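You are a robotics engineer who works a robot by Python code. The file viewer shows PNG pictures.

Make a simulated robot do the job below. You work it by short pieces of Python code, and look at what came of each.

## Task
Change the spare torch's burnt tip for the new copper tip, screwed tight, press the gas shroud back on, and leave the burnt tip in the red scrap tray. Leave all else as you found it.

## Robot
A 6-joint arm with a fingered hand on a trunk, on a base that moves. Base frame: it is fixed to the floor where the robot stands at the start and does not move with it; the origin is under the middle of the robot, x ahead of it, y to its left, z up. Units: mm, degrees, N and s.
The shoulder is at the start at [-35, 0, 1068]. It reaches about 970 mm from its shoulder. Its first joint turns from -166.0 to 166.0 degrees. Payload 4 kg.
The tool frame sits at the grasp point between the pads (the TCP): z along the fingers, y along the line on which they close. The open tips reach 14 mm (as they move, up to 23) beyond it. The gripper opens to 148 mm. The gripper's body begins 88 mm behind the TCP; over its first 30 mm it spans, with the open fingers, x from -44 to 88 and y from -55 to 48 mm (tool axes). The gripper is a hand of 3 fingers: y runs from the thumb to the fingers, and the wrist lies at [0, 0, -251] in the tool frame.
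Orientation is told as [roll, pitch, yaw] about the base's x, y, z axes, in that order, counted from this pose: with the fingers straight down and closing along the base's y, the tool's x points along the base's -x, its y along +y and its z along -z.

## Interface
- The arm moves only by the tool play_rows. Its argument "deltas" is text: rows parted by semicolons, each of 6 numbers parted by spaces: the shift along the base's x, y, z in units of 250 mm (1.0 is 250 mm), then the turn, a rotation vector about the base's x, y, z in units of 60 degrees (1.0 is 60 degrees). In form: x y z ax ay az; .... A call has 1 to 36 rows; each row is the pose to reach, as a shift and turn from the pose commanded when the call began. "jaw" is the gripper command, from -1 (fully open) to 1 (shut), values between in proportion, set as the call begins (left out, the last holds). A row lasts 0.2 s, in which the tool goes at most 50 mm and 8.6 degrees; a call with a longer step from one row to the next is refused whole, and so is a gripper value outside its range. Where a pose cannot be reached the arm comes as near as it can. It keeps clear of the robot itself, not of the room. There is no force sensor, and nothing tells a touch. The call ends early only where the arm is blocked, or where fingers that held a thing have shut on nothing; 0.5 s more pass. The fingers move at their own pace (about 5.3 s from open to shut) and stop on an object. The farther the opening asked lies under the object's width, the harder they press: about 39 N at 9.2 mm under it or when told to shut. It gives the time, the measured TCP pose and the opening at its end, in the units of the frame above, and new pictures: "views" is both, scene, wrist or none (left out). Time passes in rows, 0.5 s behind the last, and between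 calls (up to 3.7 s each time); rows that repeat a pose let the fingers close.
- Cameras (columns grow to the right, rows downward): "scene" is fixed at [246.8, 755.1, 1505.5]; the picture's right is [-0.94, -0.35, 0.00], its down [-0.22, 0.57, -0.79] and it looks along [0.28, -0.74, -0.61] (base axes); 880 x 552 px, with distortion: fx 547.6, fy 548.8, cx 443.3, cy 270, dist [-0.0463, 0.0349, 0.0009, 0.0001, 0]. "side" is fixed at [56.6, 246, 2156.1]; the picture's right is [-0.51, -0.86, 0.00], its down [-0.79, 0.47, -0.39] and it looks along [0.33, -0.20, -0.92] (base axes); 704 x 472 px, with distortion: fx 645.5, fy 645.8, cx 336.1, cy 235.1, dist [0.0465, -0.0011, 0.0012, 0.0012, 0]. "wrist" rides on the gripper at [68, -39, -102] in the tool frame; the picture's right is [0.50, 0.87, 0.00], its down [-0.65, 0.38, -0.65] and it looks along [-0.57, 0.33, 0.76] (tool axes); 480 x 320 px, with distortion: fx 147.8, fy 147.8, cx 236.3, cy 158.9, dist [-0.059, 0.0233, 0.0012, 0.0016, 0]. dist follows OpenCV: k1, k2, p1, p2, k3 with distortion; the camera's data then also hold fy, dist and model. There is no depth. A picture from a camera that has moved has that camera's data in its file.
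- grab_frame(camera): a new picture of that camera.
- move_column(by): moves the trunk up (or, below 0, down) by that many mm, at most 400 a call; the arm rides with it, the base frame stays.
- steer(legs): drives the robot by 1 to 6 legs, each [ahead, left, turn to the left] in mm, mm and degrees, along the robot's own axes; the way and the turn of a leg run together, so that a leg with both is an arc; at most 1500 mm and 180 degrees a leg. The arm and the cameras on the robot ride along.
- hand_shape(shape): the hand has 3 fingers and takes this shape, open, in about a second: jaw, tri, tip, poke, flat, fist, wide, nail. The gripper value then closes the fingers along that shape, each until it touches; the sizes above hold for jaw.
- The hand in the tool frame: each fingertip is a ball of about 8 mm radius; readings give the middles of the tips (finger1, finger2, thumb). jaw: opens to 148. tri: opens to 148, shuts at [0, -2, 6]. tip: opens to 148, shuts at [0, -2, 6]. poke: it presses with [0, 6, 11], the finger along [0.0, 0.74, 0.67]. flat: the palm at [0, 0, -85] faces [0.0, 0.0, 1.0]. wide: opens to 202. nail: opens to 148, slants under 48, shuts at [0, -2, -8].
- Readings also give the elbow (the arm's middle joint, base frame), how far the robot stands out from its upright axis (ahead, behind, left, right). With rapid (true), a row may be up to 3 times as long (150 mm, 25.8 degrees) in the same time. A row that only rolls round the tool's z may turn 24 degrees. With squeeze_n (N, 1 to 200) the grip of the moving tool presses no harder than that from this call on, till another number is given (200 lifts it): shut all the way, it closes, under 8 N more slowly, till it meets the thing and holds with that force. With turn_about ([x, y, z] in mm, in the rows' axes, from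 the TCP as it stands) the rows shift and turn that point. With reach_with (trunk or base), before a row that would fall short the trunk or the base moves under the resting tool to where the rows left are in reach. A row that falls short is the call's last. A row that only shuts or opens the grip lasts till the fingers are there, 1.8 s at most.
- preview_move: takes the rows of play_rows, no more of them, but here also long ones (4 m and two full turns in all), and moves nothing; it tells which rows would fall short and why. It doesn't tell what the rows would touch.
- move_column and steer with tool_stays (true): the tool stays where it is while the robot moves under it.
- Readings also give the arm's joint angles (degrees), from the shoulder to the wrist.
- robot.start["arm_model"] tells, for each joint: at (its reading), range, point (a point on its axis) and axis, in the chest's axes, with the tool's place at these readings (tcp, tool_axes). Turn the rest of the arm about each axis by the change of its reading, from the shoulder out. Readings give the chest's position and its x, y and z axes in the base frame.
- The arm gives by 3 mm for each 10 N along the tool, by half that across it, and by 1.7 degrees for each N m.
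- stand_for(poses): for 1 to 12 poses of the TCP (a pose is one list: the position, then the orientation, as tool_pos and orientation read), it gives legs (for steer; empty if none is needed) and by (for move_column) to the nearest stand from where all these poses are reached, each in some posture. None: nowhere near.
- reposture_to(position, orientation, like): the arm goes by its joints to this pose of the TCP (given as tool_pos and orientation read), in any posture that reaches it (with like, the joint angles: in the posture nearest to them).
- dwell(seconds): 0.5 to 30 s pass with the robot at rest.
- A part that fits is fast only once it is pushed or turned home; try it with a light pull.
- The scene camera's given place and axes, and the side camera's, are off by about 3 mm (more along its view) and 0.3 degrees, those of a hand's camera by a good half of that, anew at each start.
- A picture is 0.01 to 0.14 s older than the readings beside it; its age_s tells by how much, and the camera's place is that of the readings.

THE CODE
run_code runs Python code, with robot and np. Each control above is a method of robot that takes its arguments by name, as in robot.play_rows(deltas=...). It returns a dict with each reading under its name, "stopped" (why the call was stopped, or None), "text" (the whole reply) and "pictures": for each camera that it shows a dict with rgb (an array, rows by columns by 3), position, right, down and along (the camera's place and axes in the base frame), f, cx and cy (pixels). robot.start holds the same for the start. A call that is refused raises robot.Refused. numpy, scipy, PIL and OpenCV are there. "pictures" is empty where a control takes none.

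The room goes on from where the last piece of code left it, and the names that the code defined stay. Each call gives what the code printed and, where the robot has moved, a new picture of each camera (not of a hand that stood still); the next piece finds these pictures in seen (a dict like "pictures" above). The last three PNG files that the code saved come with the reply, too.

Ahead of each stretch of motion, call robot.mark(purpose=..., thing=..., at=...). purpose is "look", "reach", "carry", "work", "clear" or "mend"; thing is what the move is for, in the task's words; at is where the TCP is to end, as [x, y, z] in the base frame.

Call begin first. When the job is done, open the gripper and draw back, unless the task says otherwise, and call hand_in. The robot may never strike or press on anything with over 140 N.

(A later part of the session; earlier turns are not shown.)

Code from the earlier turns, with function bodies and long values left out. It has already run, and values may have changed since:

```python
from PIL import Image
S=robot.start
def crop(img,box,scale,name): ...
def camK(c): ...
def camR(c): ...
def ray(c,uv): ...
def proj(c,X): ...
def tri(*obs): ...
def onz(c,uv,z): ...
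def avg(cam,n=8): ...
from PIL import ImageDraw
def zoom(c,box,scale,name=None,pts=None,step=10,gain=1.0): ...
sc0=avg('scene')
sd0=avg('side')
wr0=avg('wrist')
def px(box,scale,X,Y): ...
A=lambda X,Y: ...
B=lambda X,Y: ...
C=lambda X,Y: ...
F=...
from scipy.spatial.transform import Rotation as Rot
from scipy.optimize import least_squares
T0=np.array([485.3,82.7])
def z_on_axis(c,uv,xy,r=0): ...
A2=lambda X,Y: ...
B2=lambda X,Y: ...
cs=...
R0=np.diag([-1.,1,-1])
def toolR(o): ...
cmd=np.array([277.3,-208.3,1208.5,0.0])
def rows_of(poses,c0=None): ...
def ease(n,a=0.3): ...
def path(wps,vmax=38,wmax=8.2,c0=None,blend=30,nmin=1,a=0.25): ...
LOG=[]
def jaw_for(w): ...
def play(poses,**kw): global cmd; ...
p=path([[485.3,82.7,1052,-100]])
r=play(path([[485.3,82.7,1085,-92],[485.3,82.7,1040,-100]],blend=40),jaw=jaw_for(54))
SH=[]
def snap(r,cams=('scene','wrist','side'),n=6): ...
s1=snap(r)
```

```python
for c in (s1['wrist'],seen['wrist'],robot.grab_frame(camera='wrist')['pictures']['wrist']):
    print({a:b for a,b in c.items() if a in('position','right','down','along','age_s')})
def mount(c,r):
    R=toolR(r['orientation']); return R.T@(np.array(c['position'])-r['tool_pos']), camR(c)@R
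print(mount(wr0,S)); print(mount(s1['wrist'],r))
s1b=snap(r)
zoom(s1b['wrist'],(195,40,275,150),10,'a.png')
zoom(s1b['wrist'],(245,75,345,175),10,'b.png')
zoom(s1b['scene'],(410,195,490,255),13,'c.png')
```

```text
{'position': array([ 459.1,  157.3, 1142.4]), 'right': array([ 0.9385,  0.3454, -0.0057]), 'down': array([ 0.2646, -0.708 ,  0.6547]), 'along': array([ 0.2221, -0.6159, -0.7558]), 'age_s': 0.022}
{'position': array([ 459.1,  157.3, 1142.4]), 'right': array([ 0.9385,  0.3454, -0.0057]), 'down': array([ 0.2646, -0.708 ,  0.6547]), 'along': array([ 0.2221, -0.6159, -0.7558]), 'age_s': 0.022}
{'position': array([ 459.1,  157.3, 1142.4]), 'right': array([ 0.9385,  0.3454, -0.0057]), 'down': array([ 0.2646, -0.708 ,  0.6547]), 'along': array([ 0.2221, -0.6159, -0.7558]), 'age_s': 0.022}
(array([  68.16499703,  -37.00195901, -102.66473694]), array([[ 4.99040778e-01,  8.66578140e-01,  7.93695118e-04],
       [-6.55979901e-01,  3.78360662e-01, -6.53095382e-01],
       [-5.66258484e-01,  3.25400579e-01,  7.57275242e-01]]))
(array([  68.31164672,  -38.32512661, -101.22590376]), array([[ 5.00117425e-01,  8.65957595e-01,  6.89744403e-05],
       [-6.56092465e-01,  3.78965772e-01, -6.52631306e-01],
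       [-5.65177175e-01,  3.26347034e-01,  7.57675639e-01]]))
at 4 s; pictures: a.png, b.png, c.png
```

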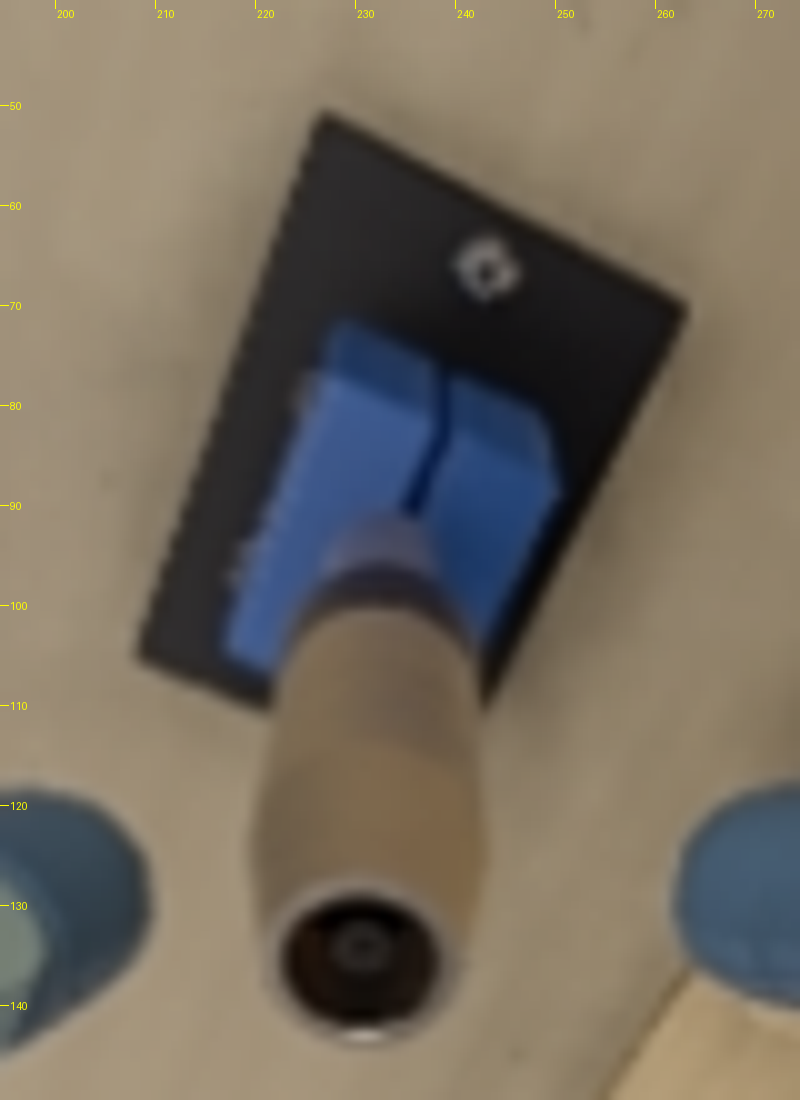

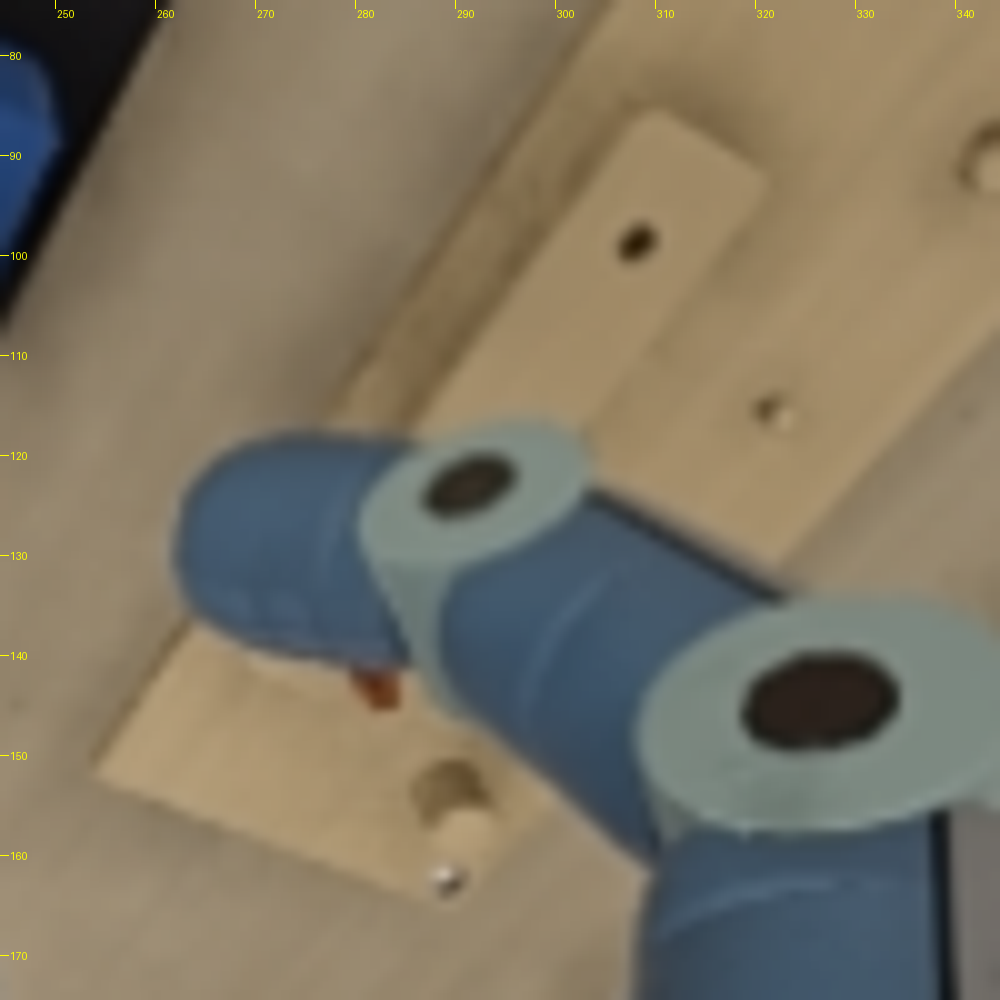

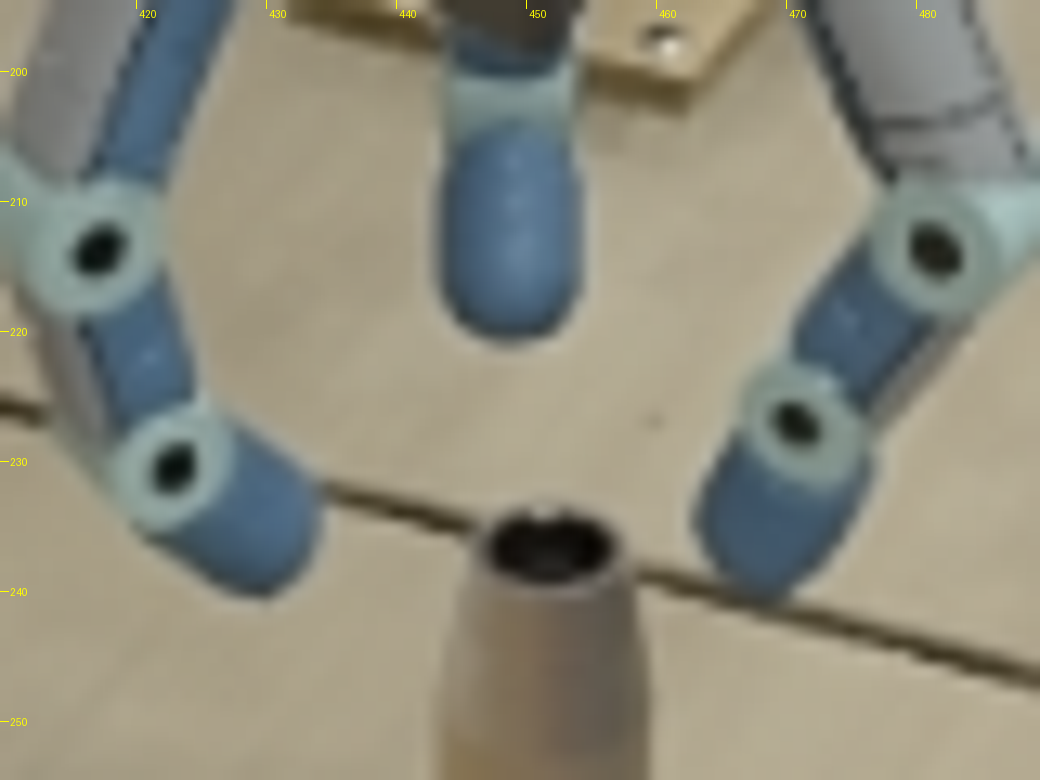

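```python
s0={'scene':sc0,'side':sd0,'wrist':wr0,'r':S,'cmd':np.array([277.3,-208.3,1208.5,0])}
SN={'s0':s0,'s1':s1b}
OBS=[]  # (snap, cam, point, uv, sigma)
for k,v in F.items():
    for cam,u in zip(('scene','side','wrist'),v):
        if u is not None: OBS.append(('s0',cam,k,u,0.25 if k in('hole','shroud_top') else 0.5))
W1=lambda X,Y:px((195,40),10,X,Y); W2=lambda X,Y:px((245,75),10,X,Y); A3=lambda X,Y:px((410,195),13,X,Y)
for k,u,s in [('shroud_top',W1(361,960),.25),('screw_t',W1(487,269),.4),('pl_c2',W1(321,115),.5),('pl_c1',W1(692,312),.5),('pl_c3',W1(133,660),.5),('blk_c',W1(319,372),.6),
  ('hole',W2(637,243),.25),('tip_top',W2(385,702),.5),('peg_top',W2(466,836),.5),('screw_b',W2(449,880),.5),('board_c',W2(92,774),.5)]:
    OBS.append(('s1','wrist',k,u,s))
def tips(rad,z=6.0): return {'f1':np.array([rad*.866,rad*.5,z]),'f2':np.array([-rad*.866,rad*.5,z]),'th':np.array([0,-rad,z])}
tp=tips(34.6)
W3=lambda X,Y:px((150,60),6,X,Y)
OBS+=[('s1','scene',tp['f2'],A3(510,278),.3),('s1','scene',tp['f1'],A3(252,526),.3),('s1','scene',tp['th'],A3(766,526),.3),
      ('s1','wrist',tp['f2'],W3(516,685),.4),('s1','wrist',tp['f1'],W3(740,415),.5),('s1','wrist',tp['th'],W3(295,417),.5)]
tp=tips(81.9);A4=lambda X,Y:px((560,0),7,X,Y)
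OBS+=[('s0','scene',tp['f2'],A4(135,570),.5),('s0','scene',tp['f1'],A4(767,654),.5),('s0','scene',tp['th'],A4(494,454),.5)]
Mp=np.array([68.2,-38.6,-101.9]); MR=camR({'right':[.4996,.8663,0.0004],'down':[-.656,.3787,-.6529],'along':[-.5657,.3259,.7575]})
def mk(c,pos,R):
    d=dict(c); d['position']=pos; d['right'],d['down'],d['along']=R; return d
def rv(v): return Rot.from_rotvec(np.radians(v)).as_matrix()
def hand_meas(s):
    c=s['wrist']; Rh=camR(c).T@MR; ph=np.array(c['position'])-Rh@Mp
    R2=toolR(s['r']['orientation']); Rm=Rot.from_matrix([Rh,R2]).mean().as_matrix()
    return ph,np.array(s['r']['tool_pos']),Rm
CON=[]
def BA(verbose=True,wcam=0.5,sp=0.6):
    global CAL,PT,HP
    names=sorted({o[2] for o in OBS if isinstance(o[2],str)}); sn=list(SN)
    X0=[]
    for n in names:
        ob=[(SN[o[0]][o[1]],o[3]) for o in OBS if isinstance(o[2],str) and o[2]==n]
        X0.append(tri(*ob)[0])
    hm={k:hand_meas(SN[k]) for k in sn}
    def unpack(x):
        cal={'scene':x[:6],'side':x[6:12],'wrist':x[12:18]}
        hp={k:(wcam*hm[k][0]+(1-wcam)*hm[k][1]+x[18+6*i:21+6*i],rv(x[21+6*i:24+6*i])@hm[k][2]) for i,k in enumerate(sn)}
        o=18+6*len(sn); pt={n:x[o+3*i:o+3*i+3] for i,n in enumerate(names)}
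        return cal,hp,pt
    def res(x,raw=False):
        cal,hp,pt=unpack(x); out=[]
        cams={}
        for s,cam,p,uv,sg in OBS:
            if (s,cam) not in cams: cams[s,cam]=fixcam(SN[s][cam],cam,cal,hp[s])
            X=pt[p] if isinstance(p,str) else hp[s][0]+hp[s][1]@p
            out.append((proj(cams[s,cam],X)[0]-uv)/(1 if raw else np.array(sg)))
        if raw: return out
        out+=[x[:3]/3,x[3:6]/.3,x[6:9]/3,x[9:12]/.3,x[12:15]/1.5,x[15:18]/.17]
        for i in range(len(sn)): out+=[x[18+6*i:21+6*i]/sp,x[21+6*i:24+6*i]/.06]
        for f in CON: out.append(np.atleast_1d(f(pt,hp)))
        return np.concatenate(out)
    x0=np.r_[np.zeros(18+6*len(sn)),np.ravel(X0)]
    sol=least_squares(res,x0,loss='soft_l1',f_scale=2.0,diff_step=None,x_scale=1.0)
    CAL,HP,PT=unpack(sol.x); sd=np.sqrt(np.diag(np.linalg.inv(sol.jac.T@sol.jac)))
    if verbose:
        print('cost',round(sol.cost,1),len(sol.fun)-len(x0),{k:v.round(2) for k,v in CAL.items()})
        o=18+6*len(sn)
        for i,n in enumerate(names): print(n,PT[n].round(1),sd[o+3*i:o+3*i+3].round(1))
        for k in sn: print(k,'fit',HP[k][0].round(1),'cam',hm[k][0].round(1),'read',hm[k][1],'cmd',SN[k]['cmd'].round(1),'zaxis',np.degrees(HP[k][1][:2,2]).round(2))
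        print([(o[0],o[1],o[2] if isinstance(o[2],str) else 'f',e.round(1)) for o,e in zip(OBS,res(sol.x,True)) if np.abs(e/np.array(o[4])).max()>2])
def fixcam(c,cam,cal=None,hp=None):
    cal=CAL if cal is None else cal; v=cal[cam]
    if cam!='wrist': return mk(c,np.array(c['position'])+v[:3],camR(c)@rv(v[3:]).T)
    return mk(c,hp[0]+hp[1]@(Mp+v[:3]),MR@rv(v[3:]).T@hp[1].T)
CON.append(lambda pt,hp:(pt['tip_top']-pt['tip_base'])[:2]/0.5)
CON.append(lambda pt,hp:np.array([pt['pl_c1'][2]-pt['pl_c2'][2],pt['pl_c3'][2]-pt['pl_c2'][2],pt['pl_c4'][2]-pt['pl_c2'][2],pt['hole'][2]-pt['tip_base'][2]])/0.7)
BA()
```

```text
cost 21.6 75 {'scene': array([-0.41, -1.65,  2.66, -0.  ,  0.34, -0.12]), 'side': array([-0.31,  0.6 , -3.74, -0.08,  0.22, -0.14]), 'wrist': array([-0.97,  0.34,  0.36, -0.1 ,  0.03, -0.03])}
blk_c [462.1 105.  899.3] [0.9 1.  1.8]
board_c [575.8 -40.1 858.2] [1.2 1.3 1.9]
hole [612.  116.6 871. ] [1.  0.8 1.4]
peg_top [657.7 -11.7 877.2] [1.3 1.3 1.9]
pl_c1 [517.9 126.9 855.5] [1.  0.9 1.4]
pl_c2 [449.6 131.7 855.4] [0.8 0.9 1.3]
pl_c3 [442.3  34.2 855.4] [0.9 1.  1.3]
pl_c4 [510.1  29.7 855.3] [1.3 1.2 1.5]
screw_b [676.7 -38.2 859.8] [1.4 1.4 2. ]
screw_t [482.7 121.  858.8] [0.9 0.9 1.8]
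shroud_top [ 480.    81.4 1018.4] [0.6 0.8 1. ]
tip_base [605.3  27.4 870.7] [1.  1.  1.5]
tip_top [605.4  27.4 901.5] [1.  1.  1.6]
s0 fit [ 277.6 -207.5 1209. ] cam [ 277.4 -206.8 1209.3] read [ 277.3 -208.3 1208.5] cmd [ 277.3 -208.3 1208.5    0. ] zaxis [0.02 0.09]
s1 fit [ 484.8   83.  1040.9] cam [ 485.2   83.1 1040.7] read [ 484.8   83.  1041.4] cmd [ 485.3   82.7 1040.  -100. ] zaxis [-0.23 -0.25]
[('s1', 'wrist', 'f', array([ 0.2, -0.9]))]
at 4 s; pictures: none, as the robot has not moved
```

```python
robot.mark(purpose='reach',thing='gas shroud',at=[480,81,987])
r=play(path([[480.3,81.2,1020,-100],[480.3,81.2,987,-100]],vmax=16,blend=10),jaw=jaw_for(38))
s2=snap(r); SN['s2']=s2
def show(s,extra=None,wbox=(176,90,296,200),ws=9,half=40,ss=12):
    r=s['r']; p=(hand_meas(s)[0]+hand_meas(s)[1])/2; Rh=hand_meas(s)[2]
    X=p+np.array(r['fingertips'])@Rh.T
    if extra is not None: X=np.vstack([X,extra])
    c=fixcam(s['scene'],'scene'); u=proj(c,p-[0,0,15])[0].round().astype(int)
    s['sbox']=(int(u[0]-half),int(u[1]-half),int(u[0]+half),int(u[1]+half))
    zoom(c,s['sbox'],ss,'a.png',pts=proj(c,X))
    c=fixcam(s['wrist'],'wrist',hp=(p,Rh)); zoom(c,wbox,ws,'b.png',pts=proj(c,X))
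    print('sbox',s['sbox'],'hand by cam',hand_meas(s)[0].round(1),'tips',r['fingertips'])
show(s2,[PT['shroud_top']],wbox=(176,100,296,230),ws=8)
```

```text
t 5.0 n 5 cmd [ 480.3   81.2  987.  -100. ] pos [480.0, 83.0, 989.2] ori [-0.2, -0.2, -99.7] w 36.5 j7 20.6 rad [26.6 26.1 27.6] z [5.8 6.7 6.9]  
sbox (412, 220, 492, 300) hand by cam [476.7  83.3 989.3] tips [[22.5, 14.1, 5.8], [-22.4, 13.3, 6.7], [-0.5, -27.6, 6.9]]
at 5 s; pictures: scene, wrist, side, a.png, b.png
```

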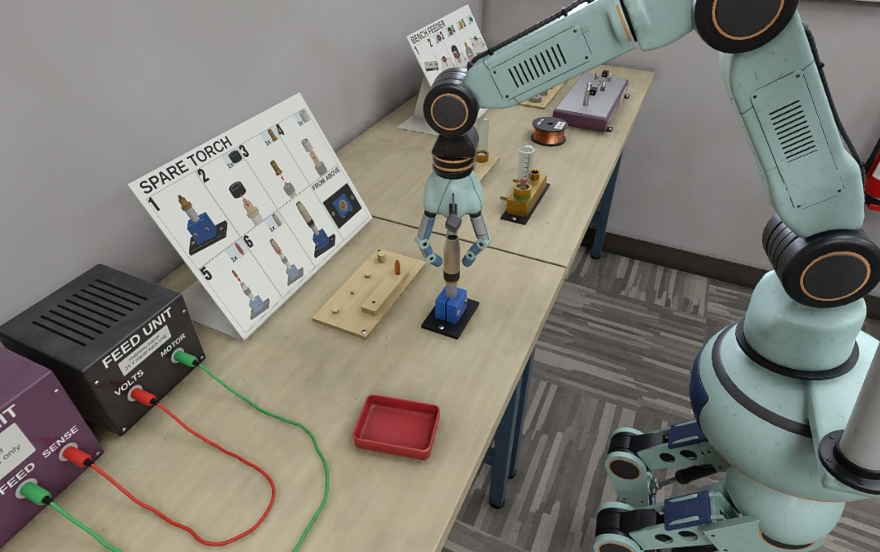

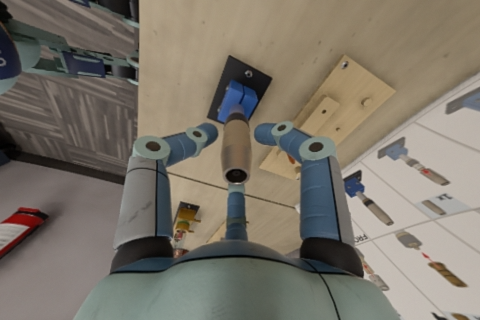

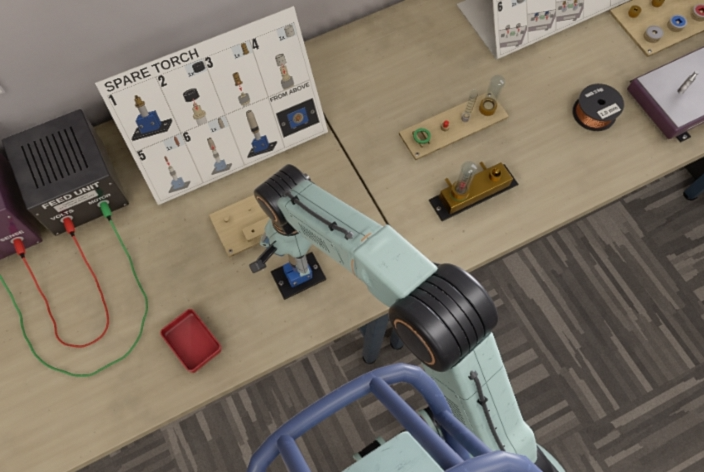

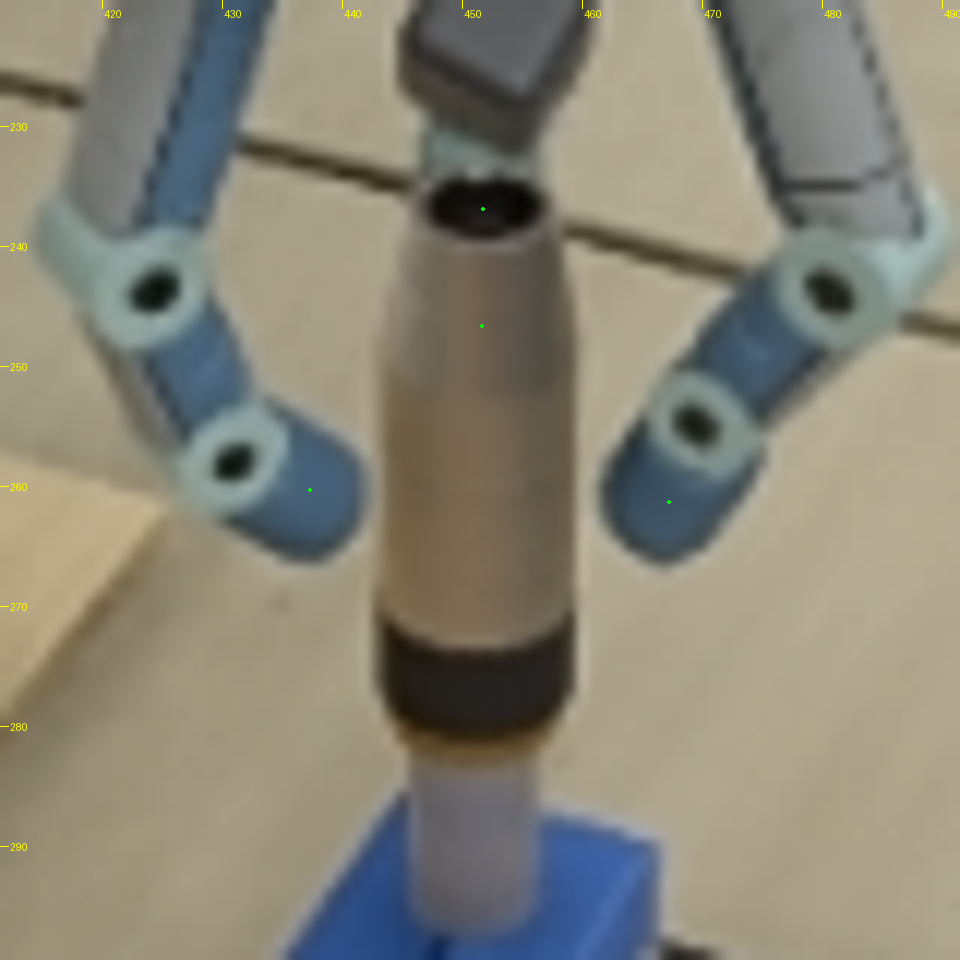

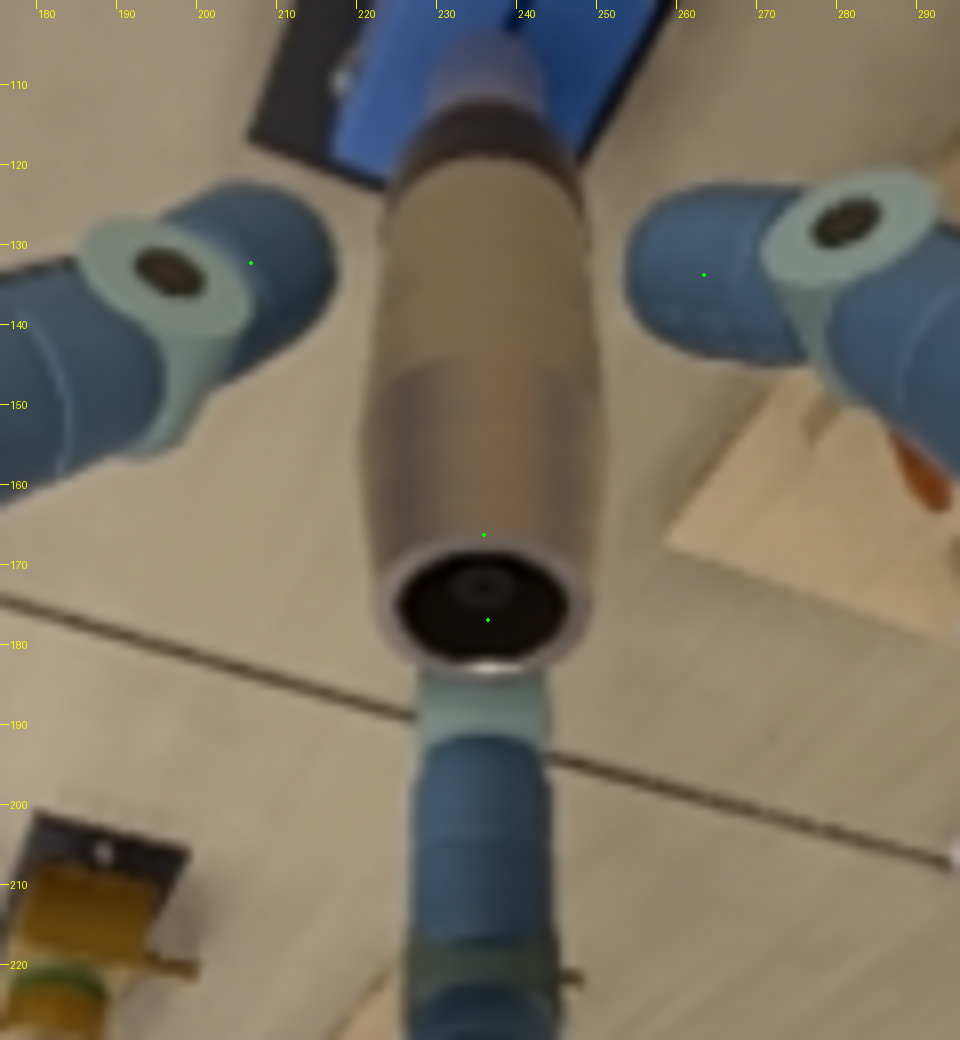

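```python
def hand_meas(s):
    c=s['wrist']; Rh=camR(c).T@MR; ph=np.array(c['position'])-Rh@Mp
    R2=toolR(s['r']['orientation']); Rm=Rot.from_matrix([Rh,R2]).mean().as_matrix()
    w=s.get('wc',0.4)
    return ph*(1-w)+w*s['cmd'][:3],np.array(s['r']['tool_pos'])*(1-w)+w*s['cmd'][:3],Rm
def sheet(s,names,name='c.png',h=10,k=12,hp=None):
    if hp is None: m=hand_meas(s); hp=((m[0]+m[1])/2,m[2])
    c=fixcam(s['wrist'],'wrist',hp=hp); W=2*h*k
    im=Image.new('RGB',(W*4,W*((len(names)+3)//4))); s['tiles']={}
    for i,n in enumerate(names):
        u=proj(c,PT[n])[0]; x,y=np.round(u).astype(int)-h
        t=zoom(c,(int(x),int(y),int(x+2*h),int(y+2*h)),k,pts=[u],step=1000); ImageDraw.Draw(t).text((3,3),n,fill=(255,255,0))
        im.paste(t,(W*(i%4),W*(i//4))); s['tiles'][n]=(x-W*(i%4)/k,y-W*(i//4)/k,k)
    im.save(name)
def addobs(key,lst):
    s=SN[key]
    for n,X,Y,sg in lst:
        x,y,k=s['tiles'][n]; OBS.append((key,'wrist',n,px((x,y),k,X,Y),sg))
A5=lambda X,Y:px((300,215),6,X,Y); B5=lambda X,Y:px((85,0),4,X,Y)
OBS+=[('s0','scene','screw_b2',A5(384,699),.5),('s0','side','screw_b2',B5(582,1004),.5)]
BA(False)
sheet(s2,['pl_c1','pl_c2','pl_c3','screw_t','hole','tip_top','board_c','screw_b2'])
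```

```text
at 5 s; pictures: c.png
```

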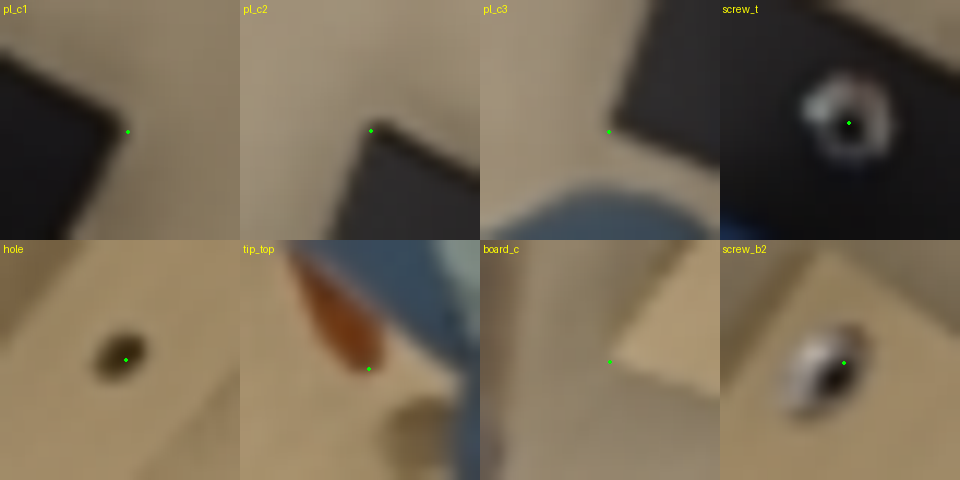

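```python
addobs('s2',[('pl_c1',127,129,.5),('pl_c2',371,127,.5),('pl_c3',607,129,.5),('screw_t',848,120,.4),('hole',120,357,.25),('tip_top',364,360,.4),('board_c',610,359,.5),('screw_b2',829,374,.5)])
W4=lambda X,Y:px((176,100),8,X,Y); A6=lambda X,Y:px((412,220),12,X,Y)
tp=tips(26.6)
OBS+=[('s2','wrist','shroud_top',W4(483,606),.25),('s2','wrist',tp['f1'],W4(709,268),.5),('s2','wrist',tp['th'],W4(252,266),.5),
('s2','scene',tp['f1'],A6(304,496),.3),('s2','scene',tp['th'],A6(666,497),.3)]
BA()
for k in('s1','s2'): print(HP[k][1].T@(PT['shroud_top']-HP[k][0]))
```

```text
cost 33.5 102 {'scene': array([ 0.23, -2.1 ,  2.7 ,  0.02,  0.38, -0.14]), 'side': array([-0.23,  0.63, -4.71, -0.09,  0.22, -0.18]), 'wrist': array([-1.14,  0.44,  0.28, -0.09,  0.06, -0.04])}
blk_c [462.1 104.9 898.9] [0.8 1.  1.7]
board_c [575.8 -40.4 857.5] [1.  1.3 1.8]
hole [611.9 116.3 870.2] [0.8 0.7 1.3]
peg_top [657.7 -12.  876.5] [1.3 1.3 1.8]
pl_c1 [517.8 126.8 855. ] [0.8 0.7 1.3]
pl_c2 [449.6 131.6 854.9] [0.7 0.7 1.2]
pl_c3 [442.2  34.  854.9] [0.7 0.9 1.2]
pl_c4 [510.   29.4 854.8] [1.2 1.2 1.3]
screw_b [676.7 -38.5 859.1] [1.3 1.4 1.9]
screw_b2 [600.6 178.  859. ] [1.1 0.8 1.6]
screw_t [482.6 120.9 858.4] [0.7 0.7 1.7]
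shroud_top [ 480.1   81.1 1017.3] [0.5 0.7 0.9]
tip_base [605.3  27.1 870. ] [0.9 0.9 1.3]
tip_top [605.4  27.1 900.3] [0.9 0.9 1.4]
s0 fit [ 277.6 -207.8 1208.6] cam [ 277.4 -207.4 1209. ] read [ 277.3 -208.3 1208.5] cmd [ 277.3 -208.3 1208.5    0. ] zaxis [0.01 0.09]
s1 fit [ 484.8   83.  1040.4] cam [ 485.2   83.  1040.4] read [ 485.     82.88 1040.84] cmd [ 485.3   82.7 1040.  -100. ] zaxis [-0.24 -0.26]
s2 fit [479.1  82.3 988.7] cam [478.1  82.5 988.4] read [480.12  82.28 988.32] cmd [ 480.3   81.2  987.  -100. ] zaxis [-0.22 -0.25]
[('s0', 'scene', 'shroud_top', array([-0.1,  0.7])), ('s1', 'wrist', 'f', array([ 0.2, -1. ])), ('s2', 'wrist', 'f', array([-1.1, -0.2])), ('s2', 'wrist', 'f', array([1. , 0.1])), ('s2', 'scene', 'f', array([-0.8, -0.4]))]
[-2.56103465 -4.24003238 23.12965726]
[ -1.2206863    1.02409578 -28.55581395]
at 5 s; pictures: none, as the robot has not moved
```

```python
robot.mark(purpose='reach',thing='gas shroud',at=[481,80,987])
q=[481.0,80.2,987,-100]
r=play([q,q,q],jaw=1)
s3=snap(r); SN['s3']=s3
show(s3,[PT['shroud_top']],wbox=(176,100,296,230),ws=8)
print(r['text'])
```

```text
t 6.0 n 3 cmd [ 481.    80.2  987.  -100. ] pos [479.7, 80.0, 989.9] ori [-0.2, -0.2, -99.7] w 20.6 j7 20.4 rad [18.6 16.1 18.8] z [5.7 7.1 5.9]  
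sbox (411, 219, 491, 299) hand by cam [479.8  81.  988.5] tips [[15.8, 9.9, 5.7], [-13.9, 8.2, 7.1], [-0.5, -18.8, 5.9]]
time: 6.0
tool_pos: [479.7, 80.0, 989.9]
orientation: [-0.2, -0.2, -99.7]
gripper_width: 20.6
shape: jaw
fingertips: [[15.8, 9.9, 5.7], [-13.9, 8.2, 7.1], [-0.5, -18.8, 5.9]]
joint angles: [-9.7, 17.8, 0.0, 93.2, -2.1, 59.6, 20.4]
elbow: [171.6, 24.2, 1382.0]
joints allow a turn about the tool's z of: [150.0, -190.0]
trunk travel left (down, up): [-220.0, 97.0]
robot x, y, heading: [2.0, -2.6, 0.0]
stands out: [531.0, 304.0, 334.0, 260.0]
chest position: [-64.9, -0.1, 1072.9]
chest axes: [[0.9853, 0.0, -0.1708], [0.0, 1.0, 0.0001], [0.1708, -0.0001, 0.9853]]
at 6 s; pictures: scene, wrist, side, a.png, b.png
```

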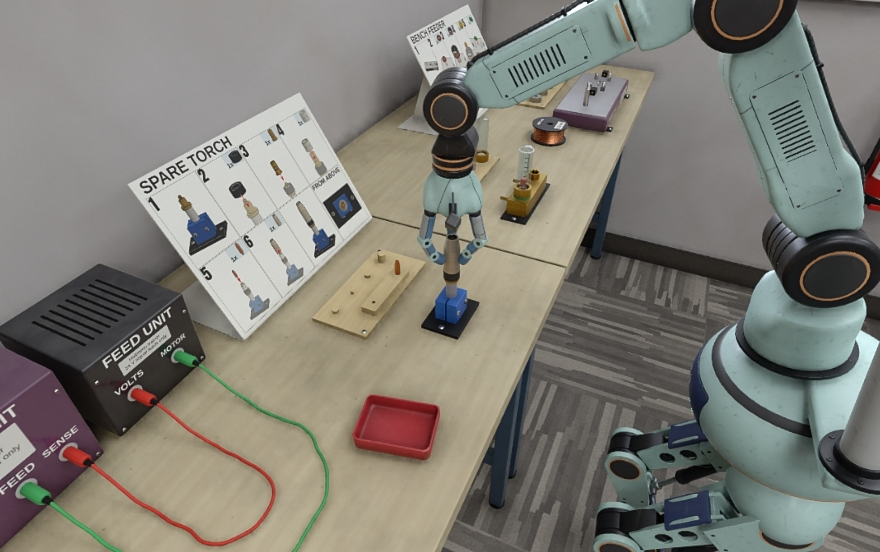

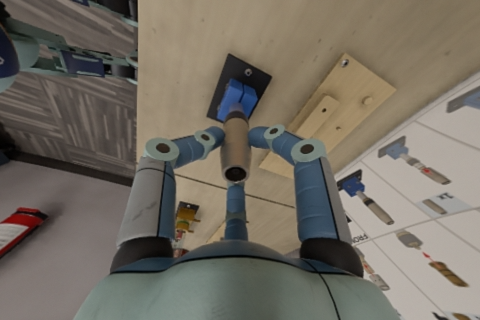

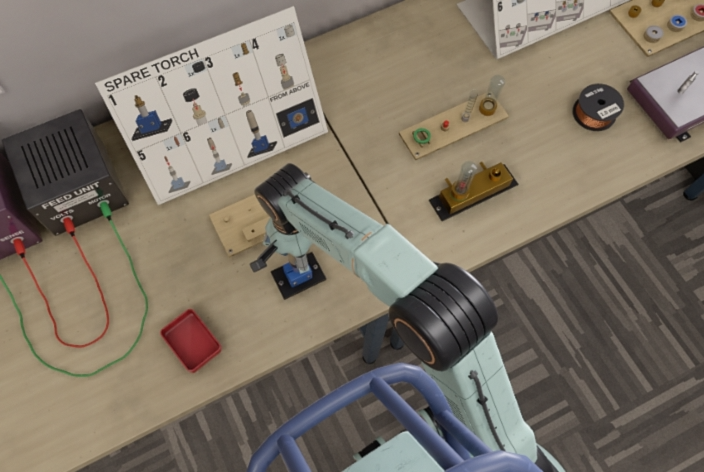

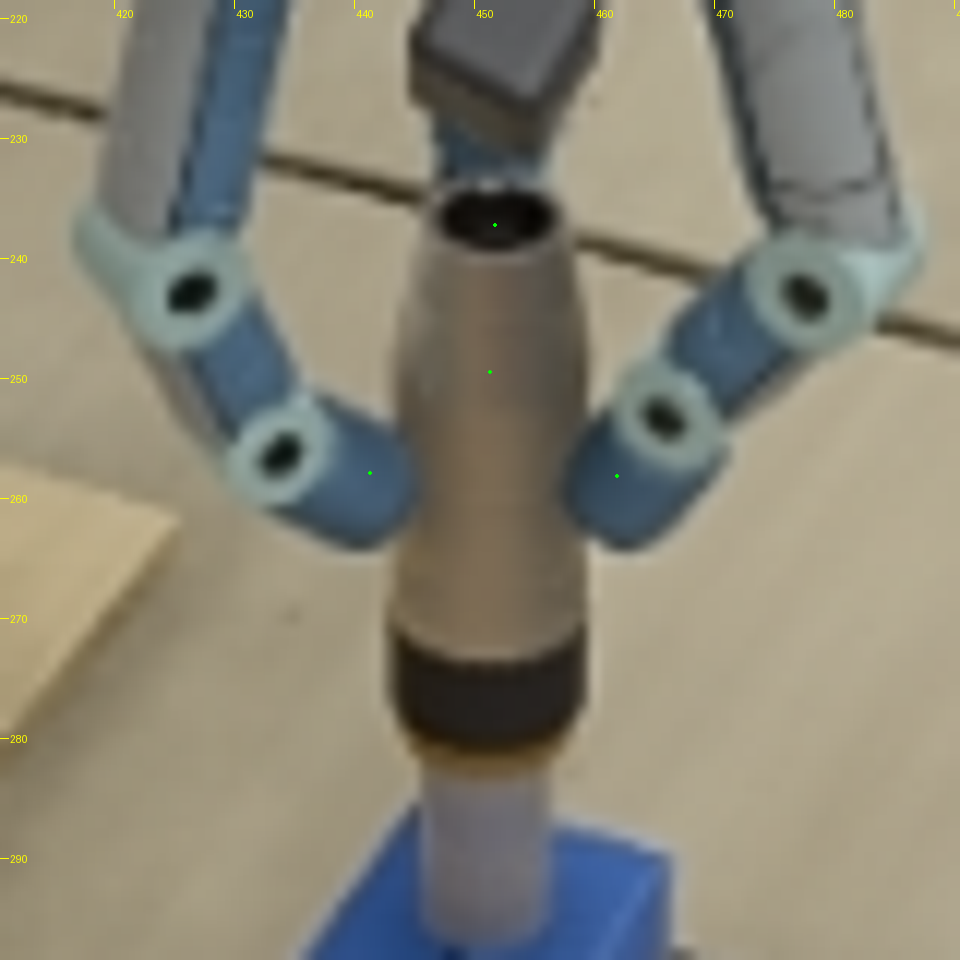

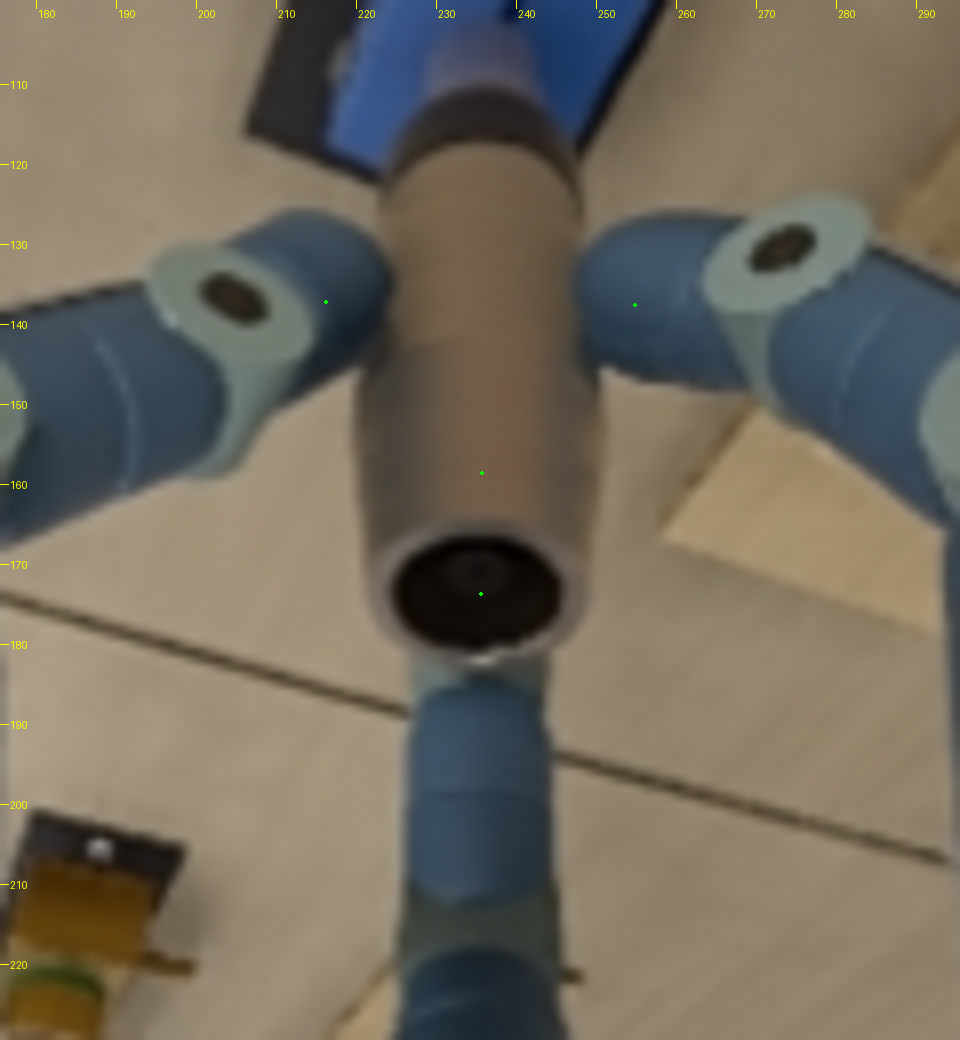

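```python
robot.mark(purpose='work',thing='gas shroud',at=[481,80,1017])
r=play([[481.0,80.2,987+d,-100] for d in (2,5,8,12,16,21,26,30)])
s4=snap(r)
show(s4,[PT['shroud_top']],wbox=(176,80,296,210),ws=8,half=48,ss=10)
```

```text
t 7.9 n 8 cmd [ 481.    80.2 1017.  -100. ] pos [478.9, 82.1, 1018.0] ori [-0.1, -0.2, -99.7] w 21.0 j7 20.3 rad [19.6 14.2 17.4] z [5.  4.1 4.6]  
sbox (404, 197, 500, 293) hand by cam [ 480.2   81.3 1018.1] tips [[16.1, 11.1, 5.0], [-11.7, 8.1, 4.1], [-0.5, -17.4, 4.6]]
at 8 s; pictures: scene, wrist, side, a.png, b.png
```

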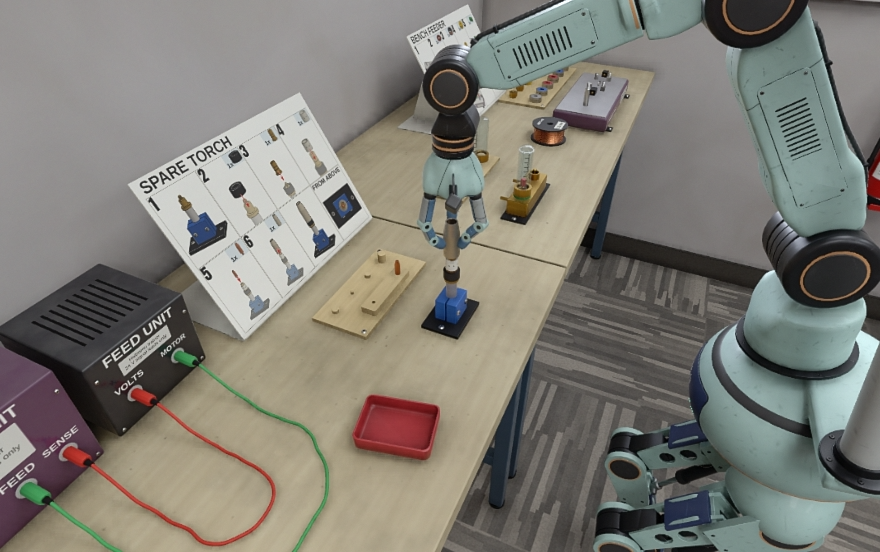

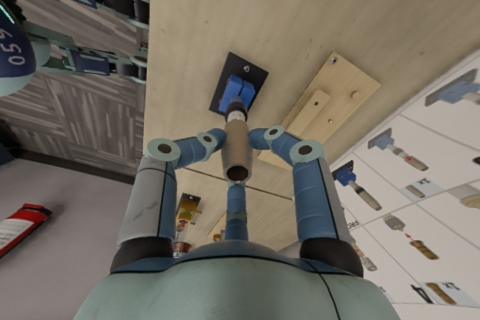

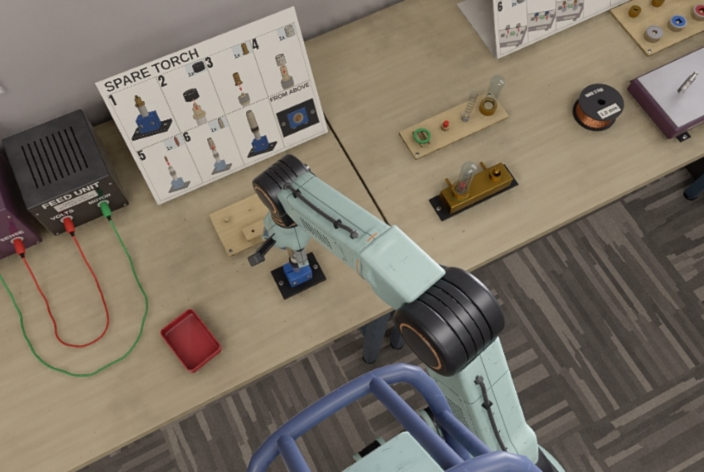

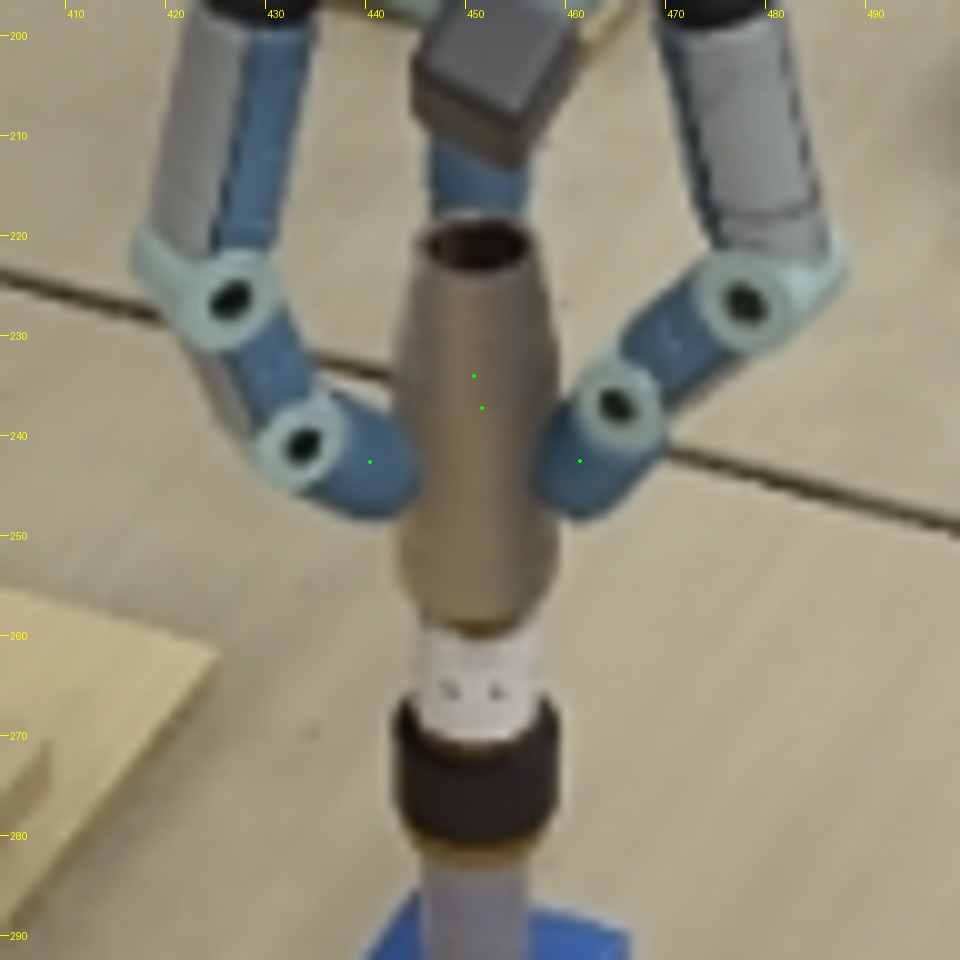

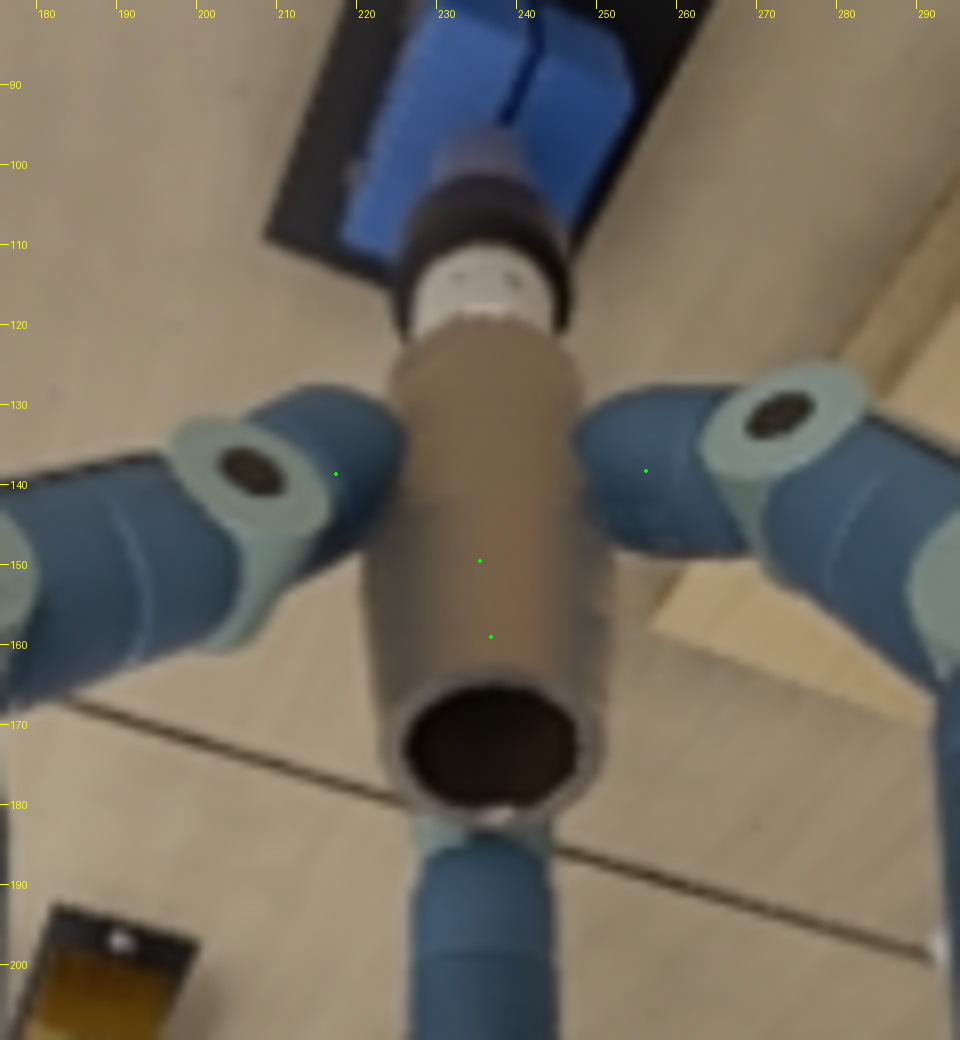

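```python
robot.mark(purpose='carry',thing='gas shroud',at=[658,-12,930])
p=[np.array([481,80.2,z,-100.]) for z in (1023,1033,1046)]
p+=path([[481,80.2,1085,-104],[658.3,-12.3,1010,-176],[658.3,-12.3,930,-182]],c0=p[-1],blend=35,vmax=32,a=0.2)
print(np.round(p))
r=play(p,squeeze_n=15)
s5=snap(r); SN['s5']=s5
show(s5,[PT['peg_top']],wbox=(176,80,296,210),ws=8,half=40,ss=12)
sheet(s5,['pl_c1','pl_c4','pl_c3','screw_b','hole','tip_top','board_c','tip_base'])
```

```text
[[ 481.   80. 1023. -100.]
 [ 481.   80. 1033. -100.]
 [ 481.   80. 1046. -100.]
 [ 481.   80. 1054. -101.]
 [ 482.   80. 1071. -103.]
 [ 496.   72. 1077. -110.]
 [ 515.   63. 1071. -118.]
 [ 534.   53. 1063. -125.]
 [ 553.   43. 1055. -133.]
 [ 572.   33. 1046. -141.]
 [ 591.   23. 1038. -149.]
 [ 610.   13. 1030. -156.]
 [ 629.    3. 1022. -164.]
 [ 647.   -7. 1009. -172.]
 [ 658.  -12.  982. -178.]
 [ 658.  -12.  955. -180.]
 [ 658.  -12.  937. -181.]
 [ 658.  -12.  930. -182.]]
t 12.0 n 18 cmd [ 658.3  -12.3  930.  -182. ] pos [657.1, -10.9, 932.8] ori [0.0, -0.4, 178.2] w 19.7 j7 90.9 rad [19.3 15.3 19.6] z [6.6 5.  6.4]  
sbox (340, 196, 420, 276) hand by cam [656.4 -10.3 931.8] tips [[16.4, 10.1, 6.6], [-13.5, 7.3, 5.0], [-0.1, -19.6, 6.4]]
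at 12 s; pictures: scene, wrist, side, a.png, b.png, c.png
```

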